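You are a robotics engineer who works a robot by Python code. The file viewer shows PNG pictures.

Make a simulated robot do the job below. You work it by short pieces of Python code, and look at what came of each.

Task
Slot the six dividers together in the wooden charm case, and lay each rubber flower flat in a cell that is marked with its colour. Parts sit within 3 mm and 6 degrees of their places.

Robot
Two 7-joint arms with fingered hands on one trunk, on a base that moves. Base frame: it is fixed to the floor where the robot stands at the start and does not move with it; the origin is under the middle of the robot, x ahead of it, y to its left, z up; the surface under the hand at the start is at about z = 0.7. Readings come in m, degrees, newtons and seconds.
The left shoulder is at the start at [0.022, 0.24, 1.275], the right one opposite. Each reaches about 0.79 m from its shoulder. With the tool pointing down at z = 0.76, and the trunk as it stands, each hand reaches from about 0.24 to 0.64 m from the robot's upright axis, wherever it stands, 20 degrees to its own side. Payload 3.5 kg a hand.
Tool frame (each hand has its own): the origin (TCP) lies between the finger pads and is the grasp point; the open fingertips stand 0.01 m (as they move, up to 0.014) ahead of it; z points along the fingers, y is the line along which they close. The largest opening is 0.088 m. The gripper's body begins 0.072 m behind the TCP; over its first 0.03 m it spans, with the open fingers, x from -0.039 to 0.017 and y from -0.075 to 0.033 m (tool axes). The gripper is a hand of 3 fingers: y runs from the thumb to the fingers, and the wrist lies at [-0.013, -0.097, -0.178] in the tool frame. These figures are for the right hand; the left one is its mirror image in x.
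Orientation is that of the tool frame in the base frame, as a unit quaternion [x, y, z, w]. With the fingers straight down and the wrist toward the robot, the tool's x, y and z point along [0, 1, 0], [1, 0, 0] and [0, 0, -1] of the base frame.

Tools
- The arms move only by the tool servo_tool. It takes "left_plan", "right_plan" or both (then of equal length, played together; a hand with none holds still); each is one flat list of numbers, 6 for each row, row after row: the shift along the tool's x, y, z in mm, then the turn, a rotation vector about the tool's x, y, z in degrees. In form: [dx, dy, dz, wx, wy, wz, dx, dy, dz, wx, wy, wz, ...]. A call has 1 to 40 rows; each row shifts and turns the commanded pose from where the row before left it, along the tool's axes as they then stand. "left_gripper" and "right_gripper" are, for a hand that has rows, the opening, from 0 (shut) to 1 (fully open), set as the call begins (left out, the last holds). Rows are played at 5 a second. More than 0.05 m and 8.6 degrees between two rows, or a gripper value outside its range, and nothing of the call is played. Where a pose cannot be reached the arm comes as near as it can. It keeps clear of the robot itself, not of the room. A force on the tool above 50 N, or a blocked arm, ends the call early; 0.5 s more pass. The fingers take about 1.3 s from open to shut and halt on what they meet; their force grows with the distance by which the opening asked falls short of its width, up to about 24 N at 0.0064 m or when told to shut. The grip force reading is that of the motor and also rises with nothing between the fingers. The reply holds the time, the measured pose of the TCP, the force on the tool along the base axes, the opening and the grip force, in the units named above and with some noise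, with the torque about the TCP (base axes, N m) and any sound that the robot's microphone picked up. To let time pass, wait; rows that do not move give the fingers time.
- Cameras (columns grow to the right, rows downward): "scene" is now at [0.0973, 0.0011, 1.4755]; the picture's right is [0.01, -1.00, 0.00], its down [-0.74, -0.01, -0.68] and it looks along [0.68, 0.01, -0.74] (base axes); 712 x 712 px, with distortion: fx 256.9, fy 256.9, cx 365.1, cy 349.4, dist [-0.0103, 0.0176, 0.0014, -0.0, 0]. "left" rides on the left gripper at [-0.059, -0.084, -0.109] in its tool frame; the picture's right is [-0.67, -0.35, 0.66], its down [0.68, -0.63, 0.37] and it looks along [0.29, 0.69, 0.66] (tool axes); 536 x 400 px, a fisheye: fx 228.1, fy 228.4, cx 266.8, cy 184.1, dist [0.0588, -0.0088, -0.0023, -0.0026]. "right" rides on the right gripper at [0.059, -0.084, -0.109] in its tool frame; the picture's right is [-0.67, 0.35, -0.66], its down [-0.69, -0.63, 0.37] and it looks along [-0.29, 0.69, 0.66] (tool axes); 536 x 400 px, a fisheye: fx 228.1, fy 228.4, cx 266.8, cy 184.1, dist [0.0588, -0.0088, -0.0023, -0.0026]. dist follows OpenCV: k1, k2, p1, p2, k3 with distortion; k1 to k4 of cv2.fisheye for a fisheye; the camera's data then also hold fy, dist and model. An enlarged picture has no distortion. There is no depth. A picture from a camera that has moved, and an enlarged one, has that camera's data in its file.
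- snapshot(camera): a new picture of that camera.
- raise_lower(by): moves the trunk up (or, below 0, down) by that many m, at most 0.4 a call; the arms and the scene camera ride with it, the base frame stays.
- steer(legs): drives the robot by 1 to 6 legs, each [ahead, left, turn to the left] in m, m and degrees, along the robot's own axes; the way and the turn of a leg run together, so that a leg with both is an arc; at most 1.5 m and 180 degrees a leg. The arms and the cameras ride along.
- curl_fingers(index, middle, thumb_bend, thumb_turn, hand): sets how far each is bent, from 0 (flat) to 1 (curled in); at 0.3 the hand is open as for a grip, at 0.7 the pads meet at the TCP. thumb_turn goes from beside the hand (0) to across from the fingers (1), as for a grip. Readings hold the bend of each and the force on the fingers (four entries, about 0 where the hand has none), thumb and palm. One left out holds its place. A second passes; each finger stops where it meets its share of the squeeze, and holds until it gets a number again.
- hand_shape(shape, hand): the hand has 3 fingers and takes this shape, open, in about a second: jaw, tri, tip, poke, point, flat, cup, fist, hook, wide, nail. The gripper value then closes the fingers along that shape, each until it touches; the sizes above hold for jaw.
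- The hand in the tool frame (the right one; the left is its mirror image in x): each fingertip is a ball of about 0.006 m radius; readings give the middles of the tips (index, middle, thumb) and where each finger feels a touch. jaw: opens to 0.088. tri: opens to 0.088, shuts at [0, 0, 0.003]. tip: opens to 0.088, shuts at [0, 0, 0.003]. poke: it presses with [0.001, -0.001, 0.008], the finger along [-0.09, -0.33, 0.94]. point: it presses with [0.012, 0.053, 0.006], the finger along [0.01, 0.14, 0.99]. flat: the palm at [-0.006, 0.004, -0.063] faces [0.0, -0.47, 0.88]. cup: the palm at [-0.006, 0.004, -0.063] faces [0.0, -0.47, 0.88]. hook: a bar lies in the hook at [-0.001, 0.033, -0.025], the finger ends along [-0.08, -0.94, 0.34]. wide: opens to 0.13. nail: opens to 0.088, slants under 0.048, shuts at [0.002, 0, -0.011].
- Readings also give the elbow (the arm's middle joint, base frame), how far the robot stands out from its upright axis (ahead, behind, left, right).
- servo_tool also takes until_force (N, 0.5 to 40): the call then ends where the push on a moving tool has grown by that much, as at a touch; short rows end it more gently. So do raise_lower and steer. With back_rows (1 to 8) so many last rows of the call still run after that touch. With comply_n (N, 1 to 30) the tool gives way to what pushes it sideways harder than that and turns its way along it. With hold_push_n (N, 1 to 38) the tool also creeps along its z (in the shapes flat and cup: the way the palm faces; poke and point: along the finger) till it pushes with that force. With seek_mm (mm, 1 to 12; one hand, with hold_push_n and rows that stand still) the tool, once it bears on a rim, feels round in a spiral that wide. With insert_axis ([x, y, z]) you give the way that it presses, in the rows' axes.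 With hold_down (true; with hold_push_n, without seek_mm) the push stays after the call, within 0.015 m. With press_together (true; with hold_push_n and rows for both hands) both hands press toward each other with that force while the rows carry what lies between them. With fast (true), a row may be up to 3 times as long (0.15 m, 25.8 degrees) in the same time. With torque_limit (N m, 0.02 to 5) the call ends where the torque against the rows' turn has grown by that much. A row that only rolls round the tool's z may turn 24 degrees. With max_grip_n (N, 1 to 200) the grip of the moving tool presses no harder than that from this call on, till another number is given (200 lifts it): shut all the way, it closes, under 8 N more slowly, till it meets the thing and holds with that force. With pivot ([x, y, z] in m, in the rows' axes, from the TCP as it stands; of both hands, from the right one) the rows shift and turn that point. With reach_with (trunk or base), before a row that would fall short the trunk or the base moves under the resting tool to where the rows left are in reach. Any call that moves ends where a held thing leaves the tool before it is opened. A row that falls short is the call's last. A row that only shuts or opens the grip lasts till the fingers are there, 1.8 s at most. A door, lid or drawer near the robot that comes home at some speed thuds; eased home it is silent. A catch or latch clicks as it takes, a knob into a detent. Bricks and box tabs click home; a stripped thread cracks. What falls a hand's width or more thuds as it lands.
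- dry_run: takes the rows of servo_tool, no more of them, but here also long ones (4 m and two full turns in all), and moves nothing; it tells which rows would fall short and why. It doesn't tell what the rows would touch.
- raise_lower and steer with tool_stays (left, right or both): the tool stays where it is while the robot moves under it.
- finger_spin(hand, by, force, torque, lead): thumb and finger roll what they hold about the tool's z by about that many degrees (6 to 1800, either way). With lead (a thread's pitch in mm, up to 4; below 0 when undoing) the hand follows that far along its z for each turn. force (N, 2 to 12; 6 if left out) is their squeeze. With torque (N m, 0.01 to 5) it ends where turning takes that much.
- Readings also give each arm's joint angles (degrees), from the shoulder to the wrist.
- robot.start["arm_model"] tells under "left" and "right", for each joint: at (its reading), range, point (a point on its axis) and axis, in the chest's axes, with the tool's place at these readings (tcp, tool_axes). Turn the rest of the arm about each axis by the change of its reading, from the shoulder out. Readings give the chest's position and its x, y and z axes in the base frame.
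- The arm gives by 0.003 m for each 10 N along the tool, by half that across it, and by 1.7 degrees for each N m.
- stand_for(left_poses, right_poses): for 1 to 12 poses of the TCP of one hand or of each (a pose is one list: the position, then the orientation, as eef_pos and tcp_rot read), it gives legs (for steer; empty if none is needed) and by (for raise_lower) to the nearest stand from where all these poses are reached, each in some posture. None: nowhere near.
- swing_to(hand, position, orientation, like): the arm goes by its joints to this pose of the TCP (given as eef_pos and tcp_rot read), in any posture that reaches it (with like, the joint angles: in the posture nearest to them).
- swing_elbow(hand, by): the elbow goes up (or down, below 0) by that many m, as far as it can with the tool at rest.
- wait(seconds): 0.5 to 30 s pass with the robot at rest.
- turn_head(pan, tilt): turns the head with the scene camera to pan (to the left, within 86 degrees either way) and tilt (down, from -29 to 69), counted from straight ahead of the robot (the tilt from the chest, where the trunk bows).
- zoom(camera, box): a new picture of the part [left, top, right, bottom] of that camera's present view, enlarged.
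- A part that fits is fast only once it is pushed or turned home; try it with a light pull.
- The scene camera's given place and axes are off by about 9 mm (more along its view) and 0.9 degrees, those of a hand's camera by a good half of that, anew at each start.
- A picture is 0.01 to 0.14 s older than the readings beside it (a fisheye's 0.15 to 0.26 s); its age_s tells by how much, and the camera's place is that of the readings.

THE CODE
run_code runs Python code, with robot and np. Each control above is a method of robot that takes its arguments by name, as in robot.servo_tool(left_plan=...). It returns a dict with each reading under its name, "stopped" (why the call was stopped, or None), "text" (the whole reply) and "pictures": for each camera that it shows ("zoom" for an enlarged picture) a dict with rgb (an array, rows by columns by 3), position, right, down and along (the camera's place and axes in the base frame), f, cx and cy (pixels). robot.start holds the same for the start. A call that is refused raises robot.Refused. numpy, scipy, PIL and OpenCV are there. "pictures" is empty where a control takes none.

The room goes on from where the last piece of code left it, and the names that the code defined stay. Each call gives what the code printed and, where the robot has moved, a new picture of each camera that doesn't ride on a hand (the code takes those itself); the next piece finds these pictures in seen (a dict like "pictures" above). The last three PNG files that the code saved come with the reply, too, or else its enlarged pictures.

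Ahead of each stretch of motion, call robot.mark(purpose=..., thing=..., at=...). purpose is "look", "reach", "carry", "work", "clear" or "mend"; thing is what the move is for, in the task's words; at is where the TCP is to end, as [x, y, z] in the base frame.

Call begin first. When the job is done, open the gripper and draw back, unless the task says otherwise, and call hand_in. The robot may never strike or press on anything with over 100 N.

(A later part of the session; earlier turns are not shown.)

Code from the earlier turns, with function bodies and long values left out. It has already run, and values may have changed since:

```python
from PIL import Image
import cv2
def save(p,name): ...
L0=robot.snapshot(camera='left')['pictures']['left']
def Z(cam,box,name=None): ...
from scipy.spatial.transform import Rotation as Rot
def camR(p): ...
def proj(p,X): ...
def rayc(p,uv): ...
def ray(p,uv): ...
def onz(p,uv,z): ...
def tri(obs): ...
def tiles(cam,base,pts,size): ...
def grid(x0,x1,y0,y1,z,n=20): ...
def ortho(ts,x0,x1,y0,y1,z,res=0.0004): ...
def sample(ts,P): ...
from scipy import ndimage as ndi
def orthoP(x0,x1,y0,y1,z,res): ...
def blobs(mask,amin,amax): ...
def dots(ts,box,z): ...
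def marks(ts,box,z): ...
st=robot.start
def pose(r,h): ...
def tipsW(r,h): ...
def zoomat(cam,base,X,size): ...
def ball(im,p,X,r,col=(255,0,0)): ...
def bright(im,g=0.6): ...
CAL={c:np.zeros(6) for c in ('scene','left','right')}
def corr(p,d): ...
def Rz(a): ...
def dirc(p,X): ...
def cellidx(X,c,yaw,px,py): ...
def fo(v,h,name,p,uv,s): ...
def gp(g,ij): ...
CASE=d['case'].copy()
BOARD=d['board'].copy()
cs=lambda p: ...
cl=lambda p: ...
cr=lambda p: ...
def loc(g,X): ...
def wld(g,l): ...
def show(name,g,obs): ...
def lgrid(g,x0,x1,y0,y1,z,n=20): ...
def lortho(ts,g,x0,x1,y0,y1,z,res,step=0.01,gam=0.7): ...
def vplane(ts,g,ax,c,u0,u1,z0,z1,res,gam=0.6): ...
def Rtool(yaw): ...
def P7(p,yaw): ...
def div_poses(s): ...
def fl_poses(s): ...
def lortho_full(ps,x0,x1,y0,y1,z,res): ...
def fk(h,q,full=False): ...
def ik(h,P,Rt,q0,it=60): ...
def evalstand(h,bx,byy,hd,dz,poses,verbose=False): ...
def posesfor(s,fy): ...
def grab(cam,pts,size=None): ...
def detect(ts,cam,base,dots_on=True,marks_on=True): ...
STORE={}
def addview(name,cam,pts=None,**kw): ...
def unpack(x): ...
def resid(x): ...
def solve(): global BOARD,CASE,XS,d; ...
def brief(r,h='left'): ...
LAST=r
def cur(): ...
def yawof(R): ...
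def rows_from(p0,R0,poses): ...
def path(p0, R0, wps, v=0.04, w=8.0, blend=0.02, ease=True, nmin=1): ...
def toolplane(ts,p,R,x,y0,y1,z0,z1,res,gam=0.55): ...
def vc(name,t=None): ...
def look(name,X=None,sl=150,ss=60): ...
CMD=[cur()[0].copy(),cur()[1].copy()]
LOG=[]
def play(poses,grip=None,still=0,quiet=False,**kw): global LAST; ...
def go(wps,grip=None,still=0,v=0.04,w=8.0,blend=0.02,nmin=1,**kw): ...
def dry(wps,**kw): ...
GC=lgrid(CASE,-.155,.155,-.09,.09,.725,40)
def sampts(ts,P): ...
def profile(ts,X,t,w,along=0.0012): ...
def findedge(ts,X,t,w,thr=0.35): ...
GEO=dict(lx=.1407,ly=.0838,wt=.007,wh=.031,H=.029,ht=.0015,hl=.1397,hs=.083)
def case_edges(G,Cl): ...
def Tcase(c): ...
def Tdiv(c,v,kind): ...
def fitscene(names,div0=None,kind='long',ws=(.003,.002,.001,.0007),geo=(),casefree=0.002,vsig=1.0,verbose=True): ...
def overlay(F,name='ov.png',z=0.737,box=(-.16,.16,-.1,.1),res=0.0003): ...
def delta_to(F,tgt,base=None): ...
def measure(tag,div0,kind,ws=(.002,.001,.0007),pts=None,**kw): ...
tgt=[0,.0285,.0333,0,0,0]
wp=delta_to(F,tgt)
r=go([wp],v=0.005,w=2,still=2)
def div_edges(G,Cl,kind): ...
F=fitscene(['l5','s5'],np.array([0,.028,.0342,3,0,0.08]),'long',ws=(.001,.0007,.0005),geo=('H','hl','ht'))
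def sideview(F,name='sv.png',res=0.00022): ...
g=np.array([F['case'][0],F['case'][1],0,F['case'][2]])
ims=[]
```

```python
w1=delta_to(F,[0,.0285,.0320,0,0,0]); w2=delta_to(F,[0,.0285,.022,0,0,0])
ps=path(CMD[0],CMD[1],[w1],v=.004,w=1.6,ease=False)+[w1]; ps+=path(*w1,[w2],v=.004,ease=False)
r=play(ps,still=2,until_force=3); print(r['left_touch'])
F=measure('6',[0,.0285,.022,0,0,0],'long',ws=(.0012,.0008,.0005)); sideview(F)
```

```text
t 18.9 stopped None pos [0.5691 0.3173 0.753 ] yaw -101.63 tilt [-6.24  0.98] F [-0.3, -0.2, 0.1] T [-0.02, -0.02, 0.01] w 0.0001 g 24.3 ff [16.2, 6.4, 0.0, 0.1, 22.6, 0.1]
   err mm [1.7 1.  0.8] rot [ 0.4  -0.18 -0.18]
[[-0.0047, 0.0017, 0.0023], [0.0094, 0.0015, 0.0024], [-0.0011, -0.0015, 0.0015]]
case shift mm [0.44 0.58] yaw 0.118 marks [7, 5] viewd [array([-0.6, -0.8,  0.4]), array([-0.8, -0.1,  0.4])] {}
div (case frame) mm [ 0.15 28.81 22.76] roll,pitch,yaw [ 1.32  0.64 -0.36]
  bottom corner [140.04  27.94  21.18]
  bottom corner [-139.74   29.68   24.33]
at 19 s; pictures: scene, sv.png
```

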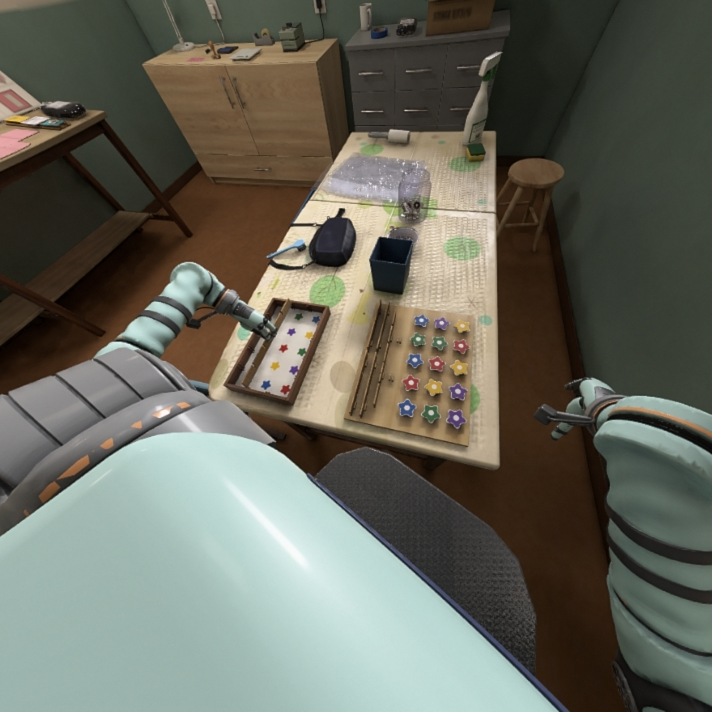

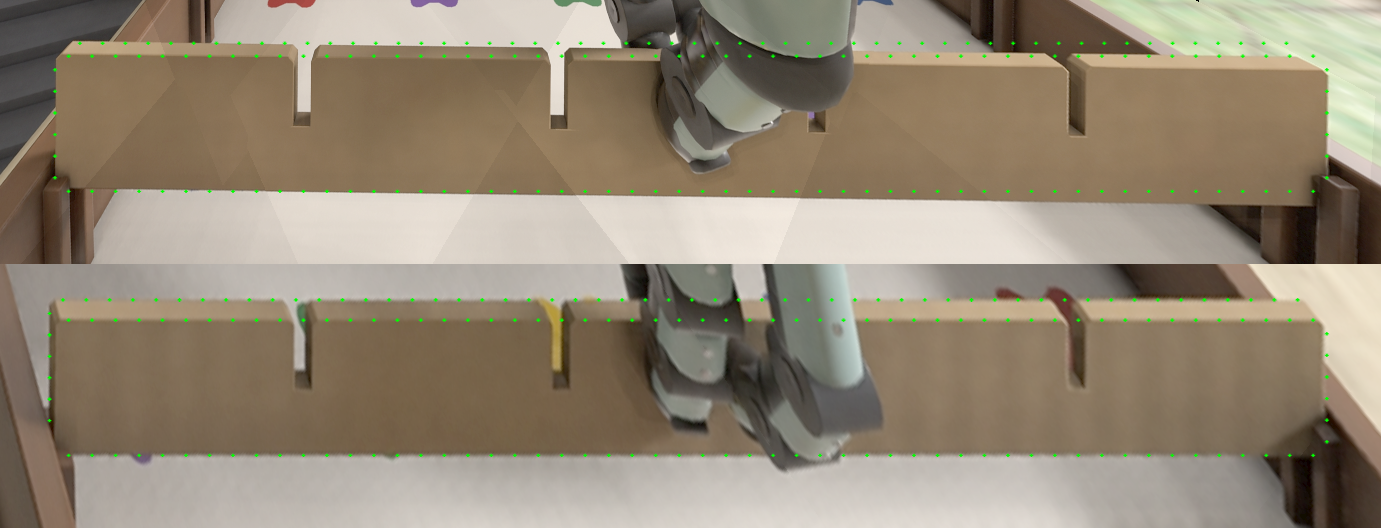

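```python
F=fitscene(['l6','s6'],np.array([0,.0295,.0225,1,1.2,-0.1]),'long',ws=(.002,.001,.0007,.0005)); sideview(F)
def ends(F,name='ends.png',res=.00006):
    p,R=Tdiv(F['case'],F['div'],F['kind']); hl=F['G']['hl' if F['kind']=='long' else 'hs']; rows=[]
    for ts in F['views']:
        row=[]
        for s in(-1,1):
            X=p+R@[s*(hl-.002),0,0]; X[2]=CASE[2]+.028; C=ts[0]['position']; dv=X-C; dv/=np.linalg.norm(dv)
            a=np.cross(dv,[0,0,1]); a/=np.linalg.norm(a); b=np.cross(dv,a); u=np.arange(-.015,.015,res)
            row.append(bright(sample(ts,X+u[None,:,None]*a+u[:,None,None]*b),.5))
        rows.append(np.hstack(row))
    Image.fromarray(np.vstack(rows)).save(name)
ends(F)
```

```text
case shift mm [0.08 0.72] yaw 0.122 marks [7, 5] viewd [array([-1.2, -1.1,  0. ]), array([-0.9, -0.1,  0.3])] {}
div (case frame) mm [-0.07 28.96 22.47] roll,pitch,yaw [ 1.19  1.11 -0.04]
  bottom corner [139.8   28.89  19.75]
  bottom corner [-139.95   29.03   25.18]
at 19 s; pictures: sv.png, ends.png
```

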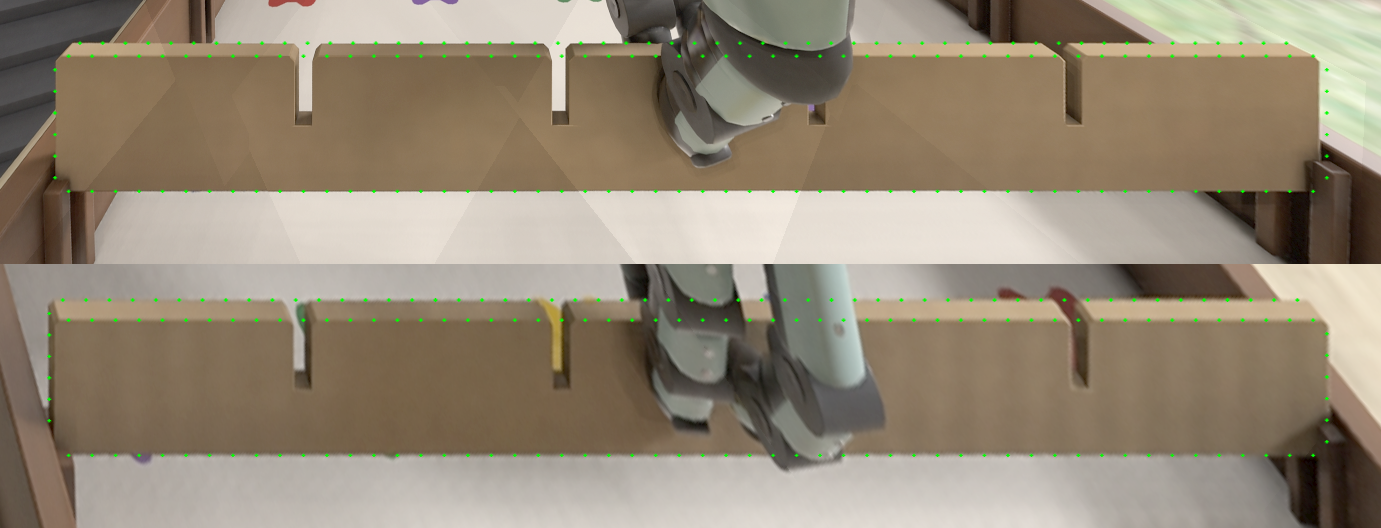

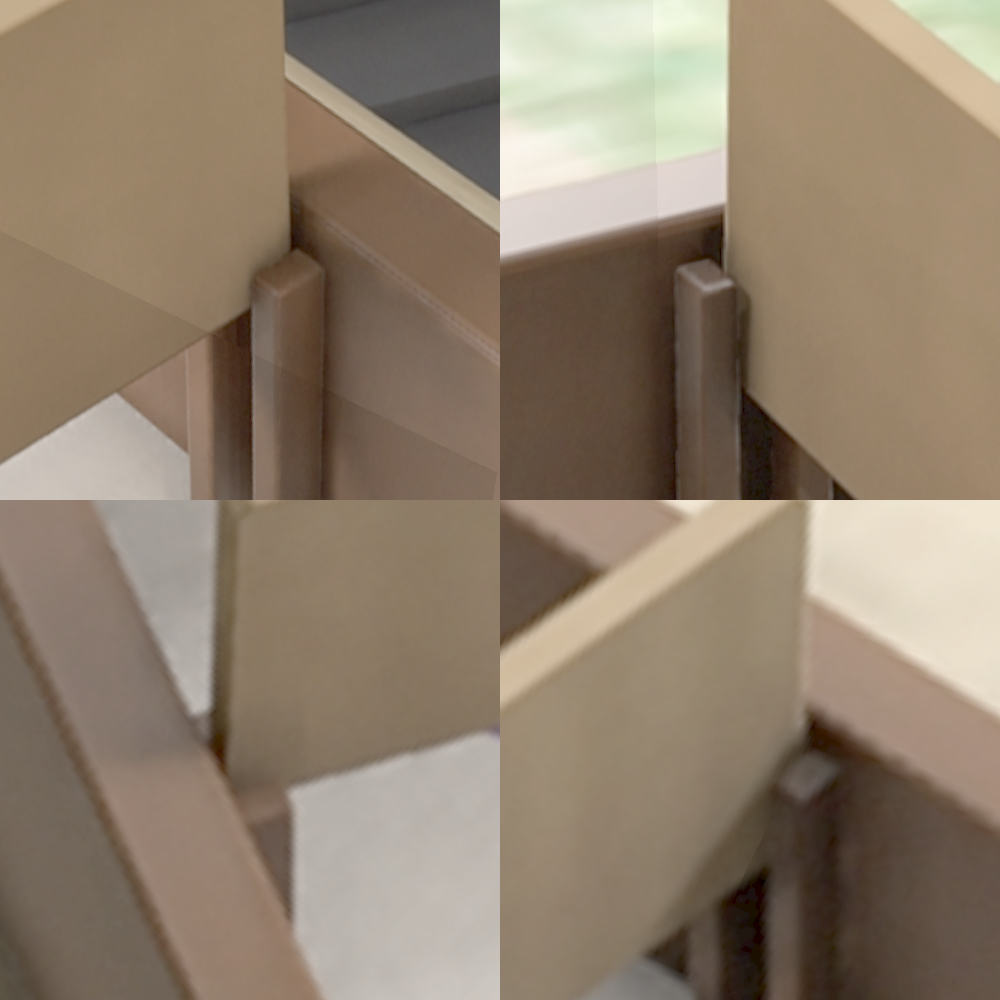

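```python
def upd_case(F): CASE[0],CASE[1],CASE[3]=F['case']
w1=delta_to(F,[0,.0283,.014,0.8,0.3,-0.04]); w2=(w1[0]+[0,0,-.0165],w1[1])
r=go([w1,w2],v=.005,blend=.002,still=2,until_force=4); print(r['left_touch'])
F=measure('7',[0,.0285,.0,0,0,0],'long',ws=(.002,.001,.0007,.0005)); sideview(F)
```

```text
t 21.1 stopped stopped in row 8 (left hand): the force on the tool changed by as much as was asked; the commanded pose now lies on the row's line, as far along as the tool got pos [0.5686 0.3174 0.7306] yaw -101.65 tilt [-6.62  0.68] F [0.7, -0.3, 1.1] T [0.01, -0.03, 0.01] w 0.0001 g 23.7 ff [15.5, 6.9, 0.0, 0.1, 22.2, 0.0]
   err mm [1.5 1.5 3.4] rot [ 0.55  0.24 -0.15]
   NOTE ["stopped in row 8 (left hand): the force on the tool changed by as much as was asked; the commanded pose now lies on the row's line, as far along as the tool got"]
[[-0.0067, 0.0019, 0.0026], [0.0091, 0.0006, 0.0035], [-0.0009, -0.0009, 0.0022]]
case shift mm [-0.47 -0.59] yaw 0.159 marks [5, 4] viewd [array([-1. , -0.6,  0.1]), array([-0.8, -0.1, -0.1])] {}
div (case frame) mm [-0.02 28.96  0.1 ] roll,pitch,yaw [ 1.38  0.05 -0.01]
  bottom corner [139.88  28.93  -0.01]
  bottom corner [-139.92   28.99    0.21]
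at 21 s; pictures: scene, sv.png
```

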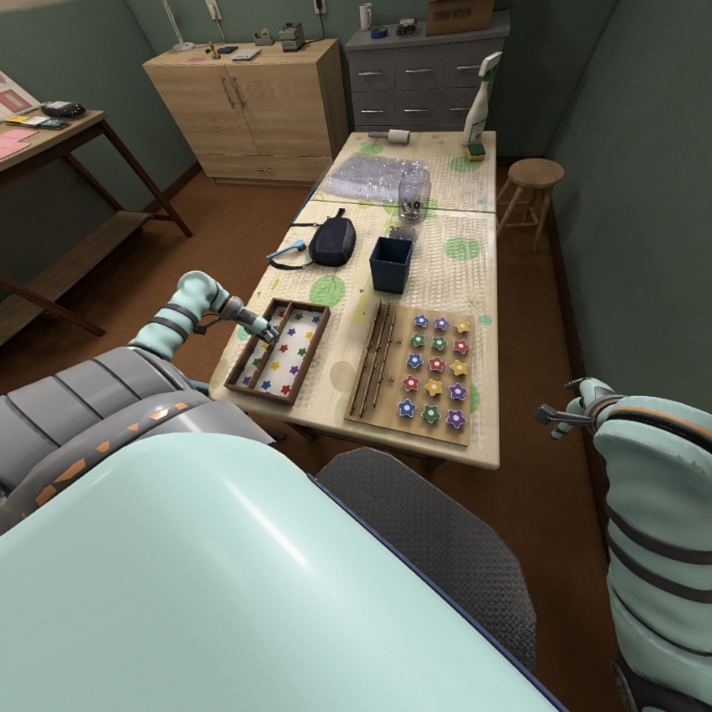

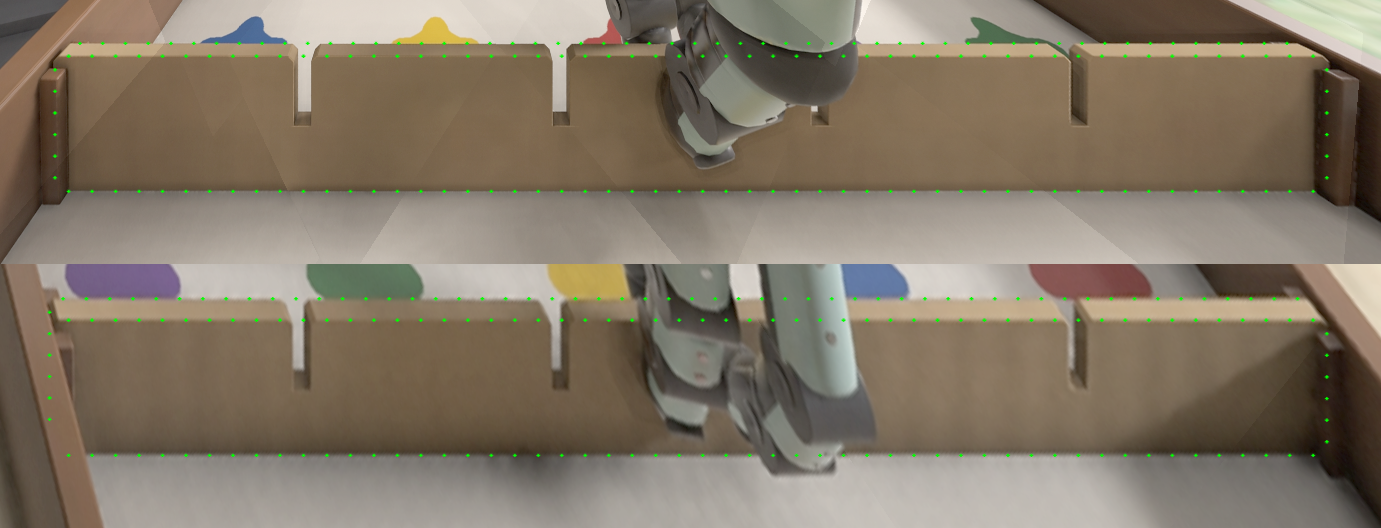

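```python
upd_case(F)
# in-hand pose of the first divider while hanging free (from measurement 5)
F5=fitscene(['l5','s5'],np.array([0,.028,.0342,3,0,0.08]),'long',ws=(.001,.0005),verbose=False)
def tool_from_cam(p):  # nominal camera pose -> tool pose
    Rct,tct=CT; R=camR(p)@Rct.T; return p['position']-R@tct,R
pp,RR=pose(st,'left'); CT=(np.array([[-0.67,-0.35,0.66],[0.68,-0.63,0.37],[0.29,0.69,0.66]]).T,None)
acc=[]
for nm,rd in (('l5',LOG[3][2]),('l4',LOG[2][2]),('l6',LOG[4][2]),('l7',LOG[5][2])):
    p,R=pose(rd,'left'); b=STORE[nm][1]; acc.append((R.T@camR(b),R.T@(b['position']-p)))
acc.append((RR.T@camR(L0),RR.T@(L0['position']-pp)))
CT=(Rot.from_matrix([a for a,b in acc]).mean().as_matrix(),np.mean([b for a,b in acc],0)); print([b for a,b in acc])
def inhand(F,name):
    p,R=tool_from_cam(STORE[name][1]); pd,Rd=Tdiv(F['case'],F['div'],F['kind']); return R.T@(pd-p),R.T@Rd
IH=inhand(F5,'l5'); print(IH[0],Rot.from_matrix(Rtool(-90)@IH[1]).as_rotvec(degrees=True))
CMD[1]=Rot.from_rotvec([.3,.1,-.2],degrees=True).as_matrix()@LOG[-1][1]
robot.mark(purpose='clear',thing='first long divider',at=list(map(float,CMD[0]+[0,0,.03])))
p=CMD[0].copy()
r=play([(p,CMD[1]),(p+[0,0,.003],CMD[1])],grip=0.115,quiet=True) if False else None
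by,cy=BOARD[3],CASE[3]
robot.mark(purpose='reach',thing='second long divider',at=list(map(float,wld(BOARD,[0,.1295,.7325]))))
ps=[(p,CMD[1]),(p+[0,0,.004],CMD[1])]
ps+=path(*ps[-1],[(p+[0,0,.04],CMD[1]),(wld(BOARD,[0,.1295,.772]),Rtool(by-90)),(wld(BOARD,[0,.1295,.750]),Rtool(by-90))],v=.04,blend=.015)
r=play(ps,grip=0.115,still=2); print(loc(BOARD,cur()[0]),r['left_fingertips'])
look('g')
```

```text
[array([-0.0604, -0.0825, -0.1092]), array([-0.0601, -0.0823, -0.1084]), array([-0.0585, -0.0835, -0.1075]), array([-0.0588, -0.0825, -0.1079]), array([-0.0595, -0.0839, -0.11  ])]
[-0.0009 -0.0015  0.0251] [ 6.5428 -0.0011  2.0323]
t 25.0 stopped None pos [ 0.5458 -0.0052  0.7472] yaw -98.15 tilt [0.13 0.22] F [0.1, 0.5, 0.1] T [0.0, -0.03, -0.02] w 0.011 g 0.1 ff [0.0, 0.1, 0.0, 0.0, 0.1, 0.0]
   err mm [-0.  -1.8 -2.8] rot [0.13 0.22 0.34]
[0.0002 0.1278 0.7472] [[-0.006, 0.0113, 0.0032], [0.0091, 0.0117, 0.0044], [0.0005, -0.0124, 0.0018]]
at 25 s; pictures: scene, g.png
```

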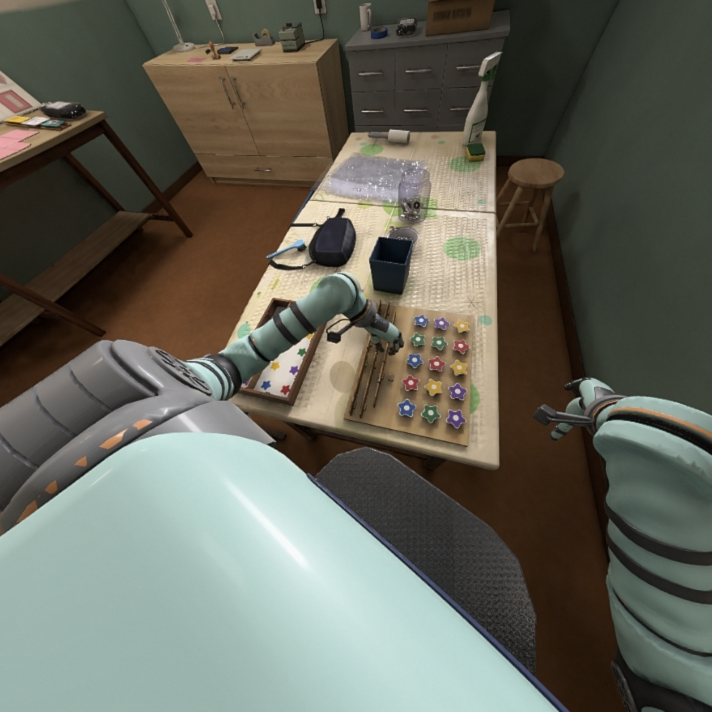

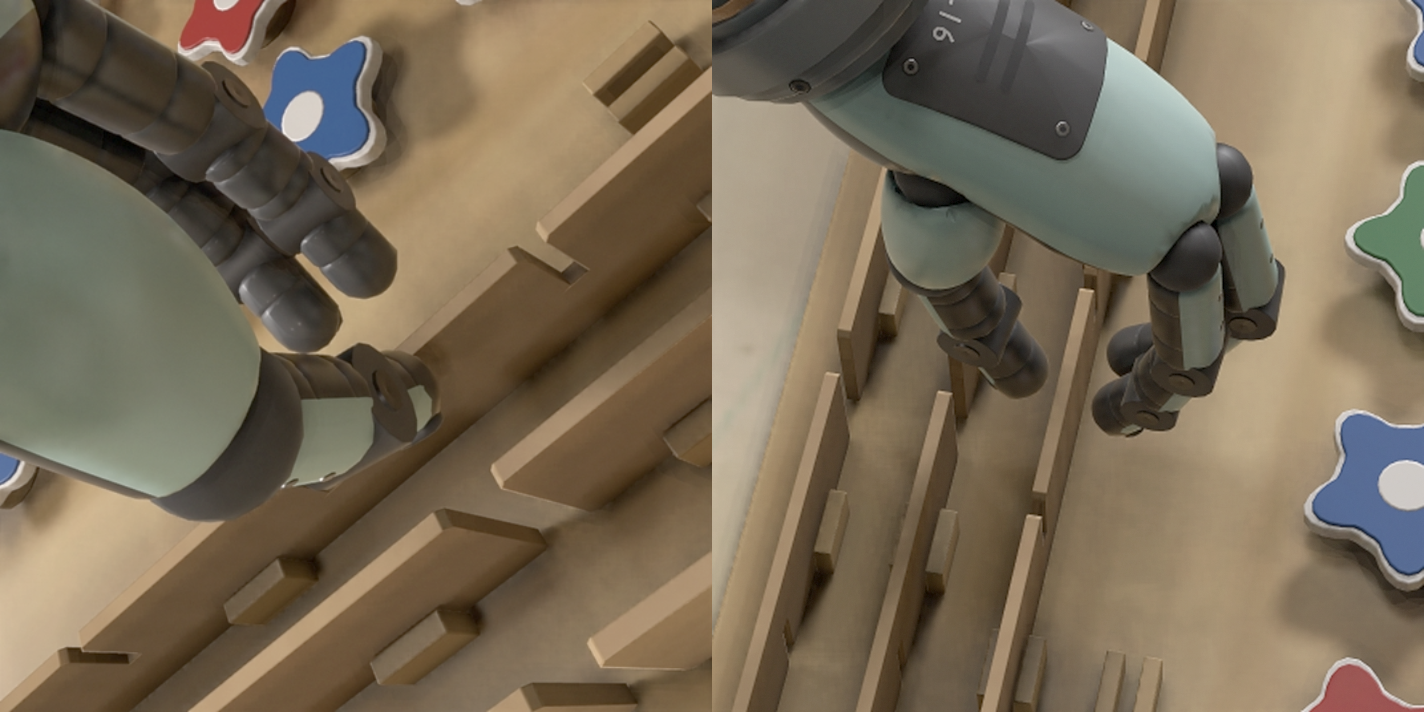

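```python
for i in range(5):
    s=robot.snapshot(camera='left'); 
    if 'left_eef_pos' in s: brief(s)
    p,R=tool_from_cam(s['pictures']['left']); print(s['text'][:200] if i==0 else '',p,yawof(R),s['pictures']['left']['age_s'])
print(LAST['chest position'],LAST['chest axes'],[ (l[2]['chest position']) for l in LOG])
```

```text
taken [ 0.5467 -0.0046  0.7479] -98.22993913485591 0.185
 [ 0.5467 -0.0046  0.7479] -98.22993913485591 0.185
 [ 0.5467 -0.0046  0.7479] -98.22993913485591 0.185
 [ 0.5467 -0.0046  0.7479] -98.22993913485591 0.185
 [ 0.5467 -0.0046  0.7479] -98.22993913485591 0.185
[0.0953, -0.0095, 1.1323] [[0.8529, -0.4969, -0.1601], [0.5033, 0.8641, -0.0009], [0.1388, -0.0798, 0.9871]] [[0.0962, -0.0102, 1.1324], [0.0961, -0.0102, 1.1324], [0.0957, -0.0089, 1.1328], [0.0956, -0.0089, 1.1328], [0.0957, -0.0089, 1.1328], [0.0954, -0.0091, 1.1327], [0.0953, -0.0095, 1.1323]]
at 25 s; pictures: none, as the robot has not moved
```

```python
CT=(CT[0],np.array([-.0593,-.0838,-.1092]))
def now():
    p,R=tool_from_cam(robot.snapshot(camera='left')['pictures']['left']); return p,R
def resync(gp_=0.7,gr=0.5):
    p,R=now(); p=(p+cur()[0])/2
    CMD[0]=CMD[0]+gp_*(p-CMD[0]); CMD[1]=Rot.from_rotvec(gr*Rot.from_matrix(R@CMD[1].T).as_rotvec()).as_matrix()@CMD[1]
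resync()
r=go([(wld(BOARD,[0,.1293,.7325]),Rtool(by-90))],v=0.008,until_force=3,still=1); print(loc(BOARD,cur()[0]),loc(BOARD,now()[0]))
if not r['stopped'] and abs(loc(BOARD,cur()[0])[1]-.1293)<.002 and cur()[0][2]<.7345:
    r=play([],grip=0.0,still=2); print(r['left_fingertips'],loc(BOARD,cur()[0]),r.get('left_touch'))
look('g')
```

```text
t 26.1 stopped None pos [ 0.5453 -0.0041  0.7314] yaw -98.72 tilt [ 0.22 -0.13] F [-0.2, -0.5, -0.4] T [-0.01, -0.01, -0.01] w 0.011 g 0.0 ff [0.1, 0.1, 0.0, 0.1, 0.1, 0.1]
   err mm [-0.5 -0.5 -1.1] rot [ 0.22 -0.13 -0.24]
[-0.0004  0.1288  0.7314] [0.0009 0.129  0.7324]
t 27.4 stopped None pos [ 0.5454 -0.004   0.7315] yaw -98.72 tilt [ 0.22 -0.13] F [-0.3, 0.3, -0.7] T [0.03, -0.01, -0.02] w 0.0 g 23.8 ff [13.7, 8.6, 0.0, 0.0, 22.3, 0.0]
   err mm [-0.4 -0.4 -1. ] rot [ 0.22 -0.13 -0.24]
[[-0.0051, 0.0047, 0.0032], [0.0082, 0.0048, 0.0027], [0.0011, -0.0047, 0.0021]] [-0.0003  0.1289  0.7315] [[-0.005, 0.001, 0.0026], [0.0077, 0.0013, 0.0031], [0.0006, -0.002, 0.0014]]
at 27 s; pictures: scene, g.png
```

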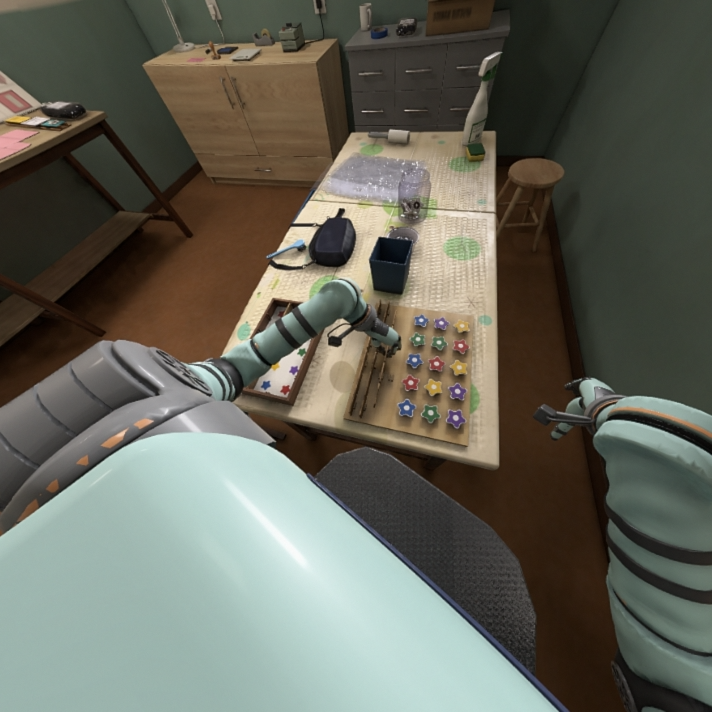

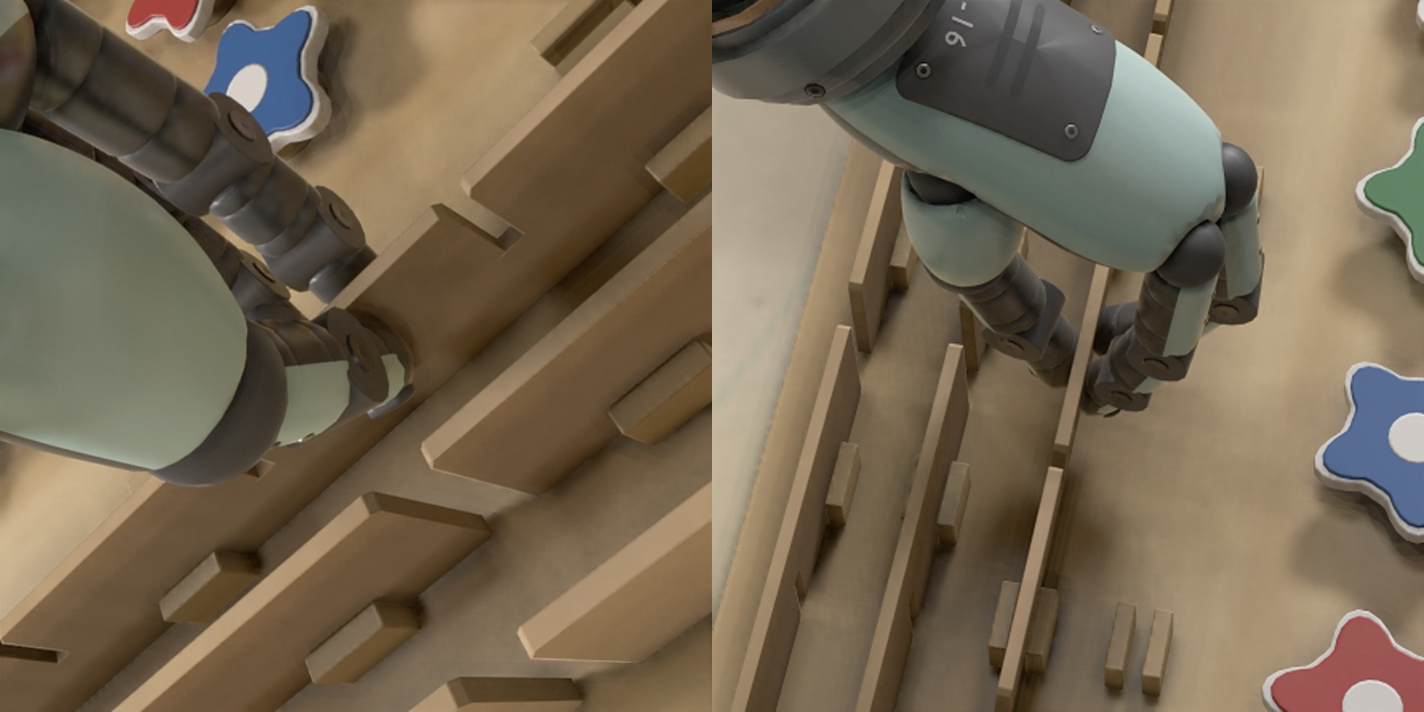

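```python
def tool_for(tgt,kind,IH,flip=False):
    pd,Rd=Tdiv([CASE[0],CASE[1],CASE[3]],np.array(tgt,float),kind); R=Rd@IH[1].T; return pd-R@IH[0],R
tgt=[0,-.0285,.0375,0,0,0]
wp=tool_for(tgt,'long',IH)
robot.mark(purpose='carry',thing='second long divider',at=list(map(float,wp[0]-[0,0,.0375])))
p=CMD[0].copy()
ps=path(CMD[0],CMD[1],[(p+[0,0,.014],CMD[1])],v=0.008,ease=False)
ps+=path(*ps[-1],[(p+[0,0,.052],CMD[1]),(wp[0]+[0,0,.016],wp[1]),wp],v=0.035,blend=0.012)
r=play(ps,still=2); print(r['left_fingertips'],r['left_touch'],loc(CASE,cur()[0]))
def predict(name,IH,kind):
    p,R=tool_from_cam(STORE[name][1]); pc,Rc=Tcase([CASE[0],CASE[1],CASE[3]]); Rb=Rz(0 if kind=='long' else 90)
    return np.r_[Rc.T@(p+R@IH[0]-pc),Rot.from_matrix((Rc@Rb).T@R@IH[1]).as_rotvec(degrees=True)]
def shots(tag,pts=None):
    for n,cam in(('l'+tag,'left'),('s'+tag,'scene')):
        base,ts=grab(cam,GC if pts is None else pts,size=80 if cam=='left' else 90); STORE[n]=(cam,base,ts)
shots('8'); v0=predict('l8',IH,'long'); print(v0)
F=fitscene(['l8','s8'],v0,'long',ws=(.003,.002,.001,.0007,.0005)); sideview(F)
```

```text
t 30.7 stopped None pos [0.5594 0.2598 0.767 ] yaw -101.63 tilt [-6.35  0.99] F [0.0, 1.0, 0.5] T [0.03, 0.01, -0.03] w 0.0 g 23.7 ff [13.9, 9.9, 0.0, 0.0, 22.8, 0.0]
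   err mm [-0.5  0.2 -1.3] rot [ 0.08 -0.21 -0.11]
[[-0.0056, 0.003, 0.0027], [0.0049, 0.0037, 0.003], [-0.0013, -0.0051, 0.002]] [[-0.0048, 0.0011, 0.0014], [0.005, 0.0015, 0.0032], [-0.0005, -0.0019, 0.0014]] [ 0.0004 -0.027   0.767 ]
[-0.     -0.0277  0.0371  0.0855  0.0044 -0.0899]
case shift mm [0.25 0.96] yaw 0.039 marks [10, 0] viewd [array([-1.1, -0.9,  0.2]), array([-0.9,  0. ,  0.2])] {}
div (case frame) mm [ -1.95 -29.16  39.  ] roll,pitch,yaw [-2.42  3.1  -0.61]
  bottom corner [137.74 -30.82  31.46]
  bottom corner [-141.64  -27.51   46.54]
at 31 s; pictures: scene, sv.png
```

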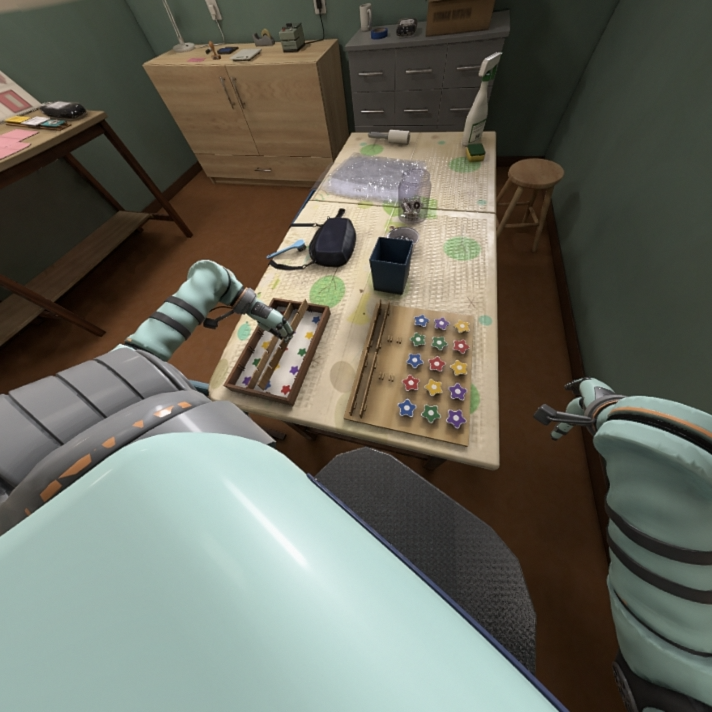

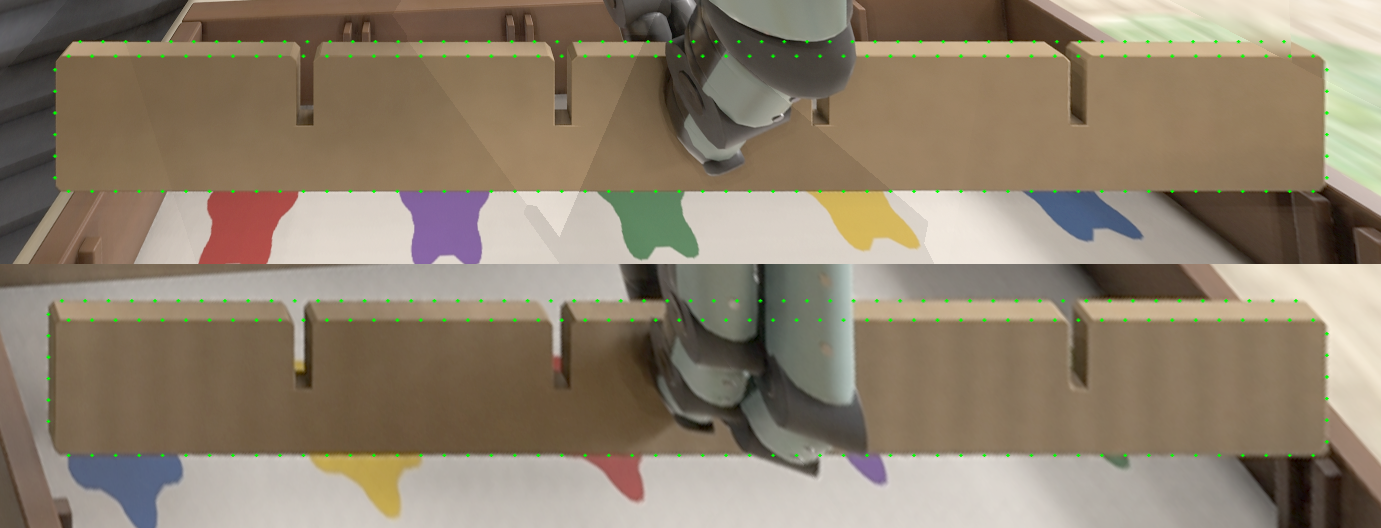

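```python
upd_case(F)
tgt=[0,-.0285,.0335,0,0,0]
w1=delta_to(F,[0,-.0285,.0365,0,0,0]); w2=delta_to(F,tgt)
r=go([w1,w2],v=0.004,w=1.5,blend=.001,still=2); print(r['left_touch'])
shots('9'); F=fitscene(['l9','s9'],np.array(tgt),'long',ws=(.003,.002,.001,.0007,.0005)); sideview(F)
```

```text
t 32.3 stopped None pos [0.5599 0.2599 0.7631] yaw -101.37 tilt [-4.49 -2.32] F [0.1, -0.8, -0.5] T [0.0, -0.03, -0.01] w 0.0 g 23.7 ff [14.3, 8.8, 0.0, 0.0, 23.3, 0.1]
   err mm [-0.6  0.7  0.2] rot [ 0.06 -0.02 -0.21]
[[-0.0049, 0.0015, 0.0014], [0.0088, 0.0008, 0.0027], [0.0007, -0.0022, 0.0018]]
case shift mm [-0.3  -1.02] yaw -0.024 marks [10, 0] viewd [array([0.2, 0.3, 0.6]), array([-0.4,  0.2,  0. ])] {}
div (case frame) mm [  2.28 -27.7   33.43] roll,pitch,yaw [ 0.   -1.26  0.95]
  bottom corner [142.12 -25.38  36.5 ]
  bottom corner [-137.57  -30.02   30.35]
at 32 s; pictures: scene, sv.png
```

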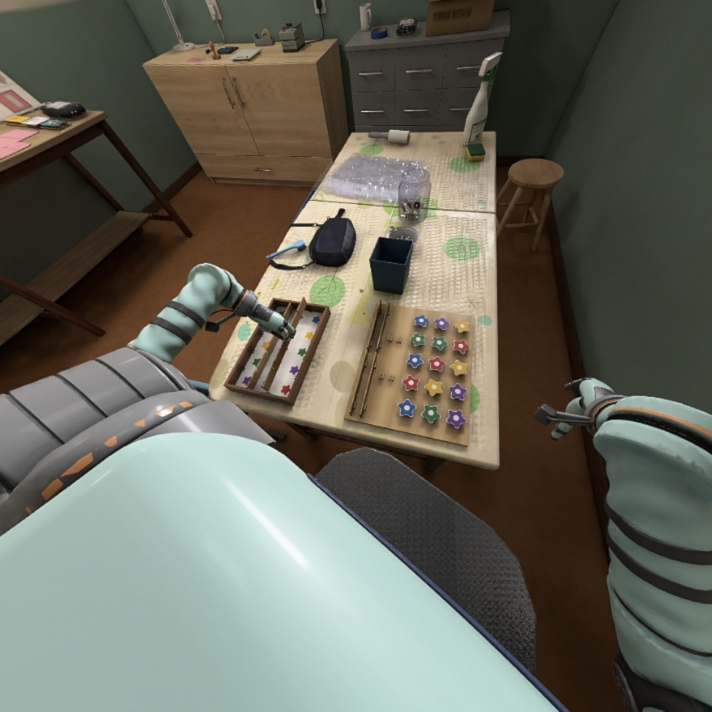

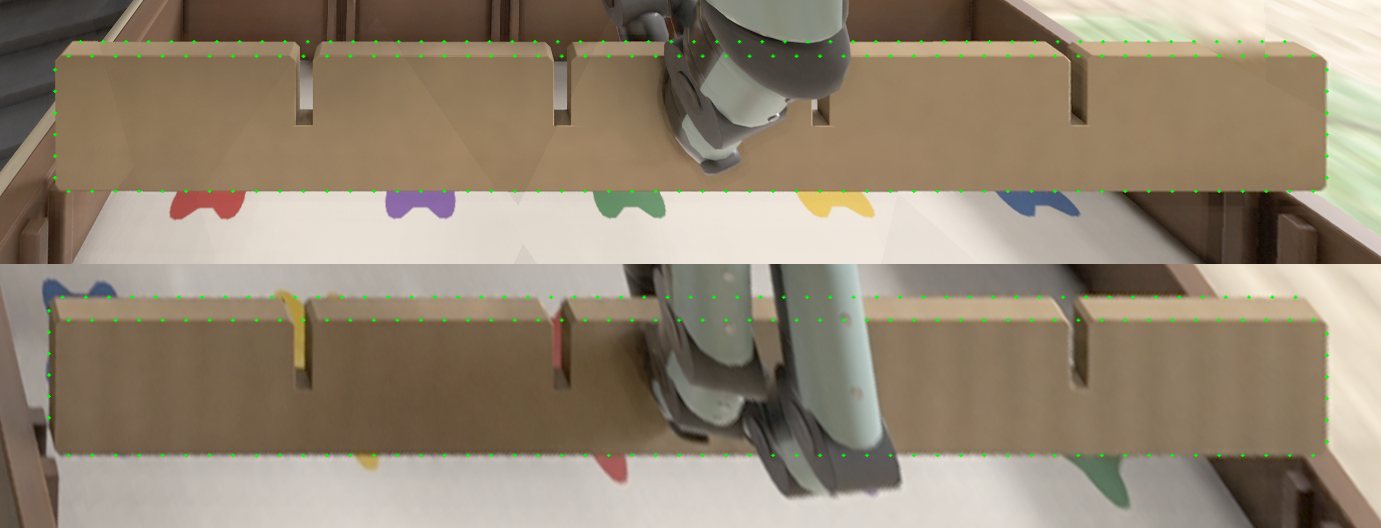

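```python
upd_case(F)
for l in LOG[-4:]: print(l[2]['left_bend'],l[2]['left_fingertips'])
tgt=[0,-.0285,.0345,0,0,0]
r=go([delta_to(F,tgt)],v=0.004,w=1.5,still=3,grip=0.0,max_grip_n=8); print(r['left_touch'],r['left_fingertips'])
shots('10'); F=fitscene(['l10','s10'],np.array(tgt),'long',ws=(.003,.002,.001,.0007,.0005)); sideview(F)
IH2=inhand(F,'l10'); print(IH2[0],Rot.from_matrix(Rtool(-90)@IH2[1]).as_rotvec(degrees=True))
```

```text
[0.66, 0.64, 0.65, 1.0] [[-0.006, 0.0113, 0.0032], [0.0091, 0.0117, 0.0044], [0.0005, -0.0124, 0.0018]]
[0.71, 0.7, 0.71, 1.0] [[-0.0051, 0.0047, 0.0032], [0.0082, 0.0048, 0.0027], [0.0011, -0.0047, 0.0021]]
[0.71, 0.7, 0.71, 1.0] [[-0.0056, 0.003, 0.0027], [0.0049, 0.0037, 0.003], [-0.0013, -0.0051, 0.002]]
[0.71, 0.71, 0.71, 1.0] [[-0.0049, 0.0035, 0.0037], [0.0092, 0.0041, 0.0035], [0.0, -0.0054, 0.0013]]
t 33.6 stopped None pos [0.5577 0.2596 0.7643] yaw -102.01 tilt [-4.16 -1.18] F [-0.1, 0.0, -0.3] T [0.0, 0.02, 0.02] w 0.0 g 7.9 ff [4.4, 3.7, 0.0, 0.0, 8.0, 0.0]
   err mm [-1.   0.9  0.3] rot [ 0.21 -0.18  0.02]
[[-0.0057, 0.0016, 0.0028], [0.0096, -0.0003, 0.0029], [0.0004, -0.0017, 0.0028]] [[-0.0047, 0.0046, 0.0027], [0.0096, 0.0032, 0.0033], [0.0008, -0.0061, 0.0034]]
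case shift mm [0.72 0.04] yaw 0.005 marks [10, 0] viewd [array([-0.9, -0.8, -0.3]), array([-0.5, -0. ,  0.3])] {}
div (case frame) mm [  0.43 -28.66  34.7 ] roll,pitch,yaw [ 0.7  -0.92  1.73]
  bottom corner [140.25 -24.46  36.96]
  bottom corner [-139.39  -32.87   32.43]
[-0.0004 -0.0013  0.0227] [4.5923 0.8799 4.3537]
at 34 s; pictures: scene, sv.png
```

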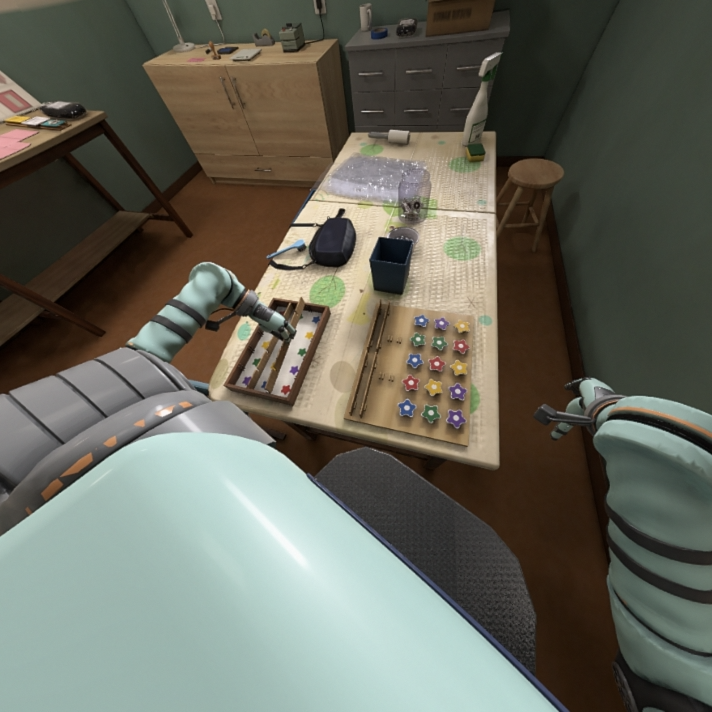

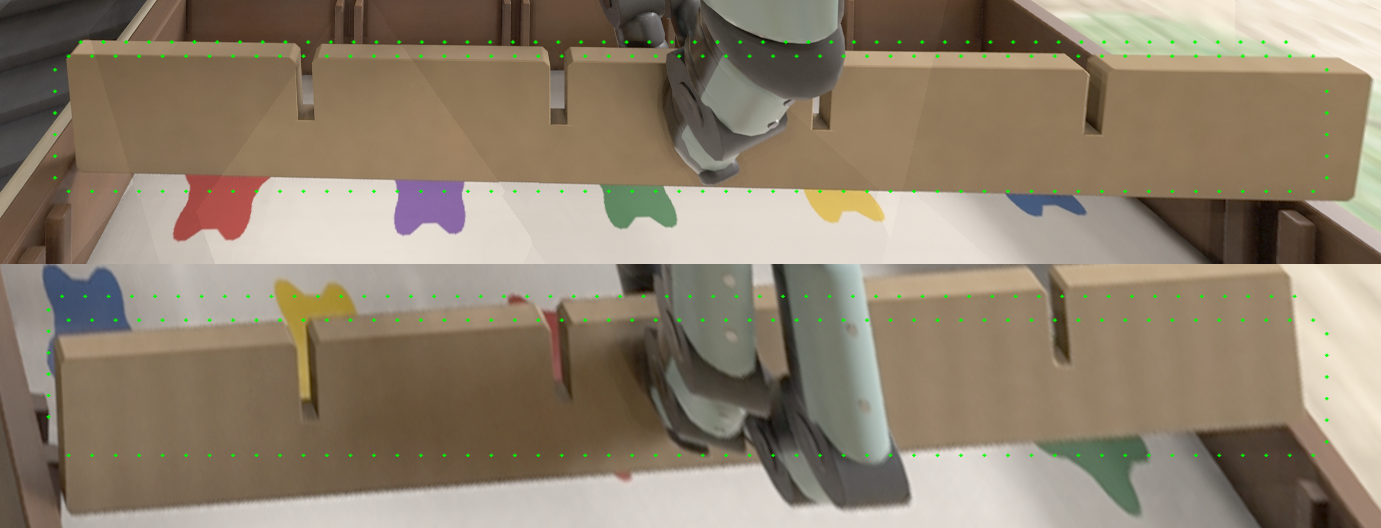

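```python
from scipy.optimize import differential_evolution
def coarse(names,v0,kind,rng=(.003,.005,.004,6,4,6)):
    c=[CASE[0],CASE[1],CASE[3]]; maps=[]; res=.0004; z=CASE[2]+v0[2]+.015
    box=(-.2,.2,-.13,.13)
    for n in names:
        cam,base,ts=STORE[n]; tc=[corr(t,CAL[cam]) for t in ts]
        im=np.sqrt(sample(tc,wld(CASE,orthoP(*box,z,res))).astype(float))
        g=np.linalg.norm(ndi.gaussian_filter(im,(1.0,1.0,0),order=(0,1,0) if kind=='long' else (1,0,0)),axis=2)
        g=ndi.gaussian_filter(np.minimum(g,0.25),1.0)
        maps.append((g,loc(CASE,tc[0]['position'])))
    hl=GEO['hl' if kind=='long' else 'hs']; Rb=Rz(0 if kind=='long' else 90); xs=np.linspace(-hl+.003,hl-.003,60)
    PT=[]
    for g,C in maps:
        sy=np.sign((Rb.T@(C-[v0[0],v0[1],0]))[1]); ht,H=GEO['ht'],GEO['H']
        PT.append(np.vstack([np.stack([xs,0*xs+a,0*xs+b],1) for a,b in((sy*ht,0),(sy*ht,H),(-sy*ht,H))]))
    def sc(Vs):
        Vs=Vs.T; R=Rb@Rot.from_rotvec(Vs[:,3:],degrees=True).as_matrix(); tot=0
        for (g,C),P in zip(maps,PT):
            X=np.einsum('nij,kj->nki',R,P)+Vs[:,None,:3]+[0,0,CASE[2]]
            X=C+(X-C)*((z-C[2])/(X[...,2]-C[2]))[...,None]
            tot=tot+ndi.map_coordinates(g,[(box[1]-X[...,0])/res,(box[3]-X[...,1])/res],order=1).mean(1)
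        return -tot
    rg=np.array(rng,float)
    if kind=='long': rg[0]=1e-5
    else: rg[0],rg[1]=rg[1],1e-5
    best=None
    for seed in range(3):
        s=differential_evolution(sc,list(zip(v0-rg,v0+rg)),popsize=60,maxiter=120,vectorized=True,updating='deferred',polish=False,tol=1e-4,seed=seed,strategy='rand1bin',recombination=.9)
        if best is None or s.fun<best.fun: best=s
    print('coarse',best.x,round(best.fun,3)); return best.x
v=coarse(['l10','s10'],np.array([0,-.0285,.0345,0,0,2]),'long')
F=fitscene(['l10','s10'],v,'long',ws=(.002,.001,.0007,.0005)); sideview(F)
IH2=inhand(F,'l10'); print(IH2[0],Rot.from_matrix(Rtool(-90)@IH2[1]).as_rotvec(degrees=True)); print([i for i in F['info'] if i[1]==1])
```

```text
coarse [-0.     -0.0293  0.0328 -3.5694 -2.0061  3.3992] -0.459
case shift mm [0.82 0.02] yaw 0.013 marks [10, 0] viewd [array([-0.9, -0.7, -0.3]), array([-0.4,  0.1,  0.3])] {}
div (case frame) mm [  0.28 -29.99  34.14] roll,pitch,yaw [-3.74 -2.05  3.43]
  bottom corner [139.84 -21.47  38.86]
  bottom corner [-139.28  -38.5    29.42]
[-0.0004 -0.      0.0233] [ 0.2061 -0.4101  6.0891]
[('l10', 1, 12, 68, np.float64(-0.04), np.float64(0.03)), ('l10', 1, 13, 61, np.float64(0.0), np.float64(0.02)), ('l10', 1, 14, 63, np.float64(0.05), np.float64(0.06)), ('l10', 1, 15, 8, np.float64(0.01), np.float64(0.0)), ('l10', 1, 16, 8, np.float64(-0.03), np.float64(0.02)), ('s10', 1, 12, 63, np.float64(0.04), np.float64(0.03)), ('s10', 1, 13, 58, np.float64(-0.04), np.float64(0.04)), ('s10', 1, 14, 58, np.float64(-0.01), np.float64(0.02)), ('s10', 1, 15, 8, np.float64(-0.26), np.float64(0.01)), ('s10', 1, 16, 8, np.float64(0.12), np.float64(0.01))]
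at 34 s; pictures: sv.png
```

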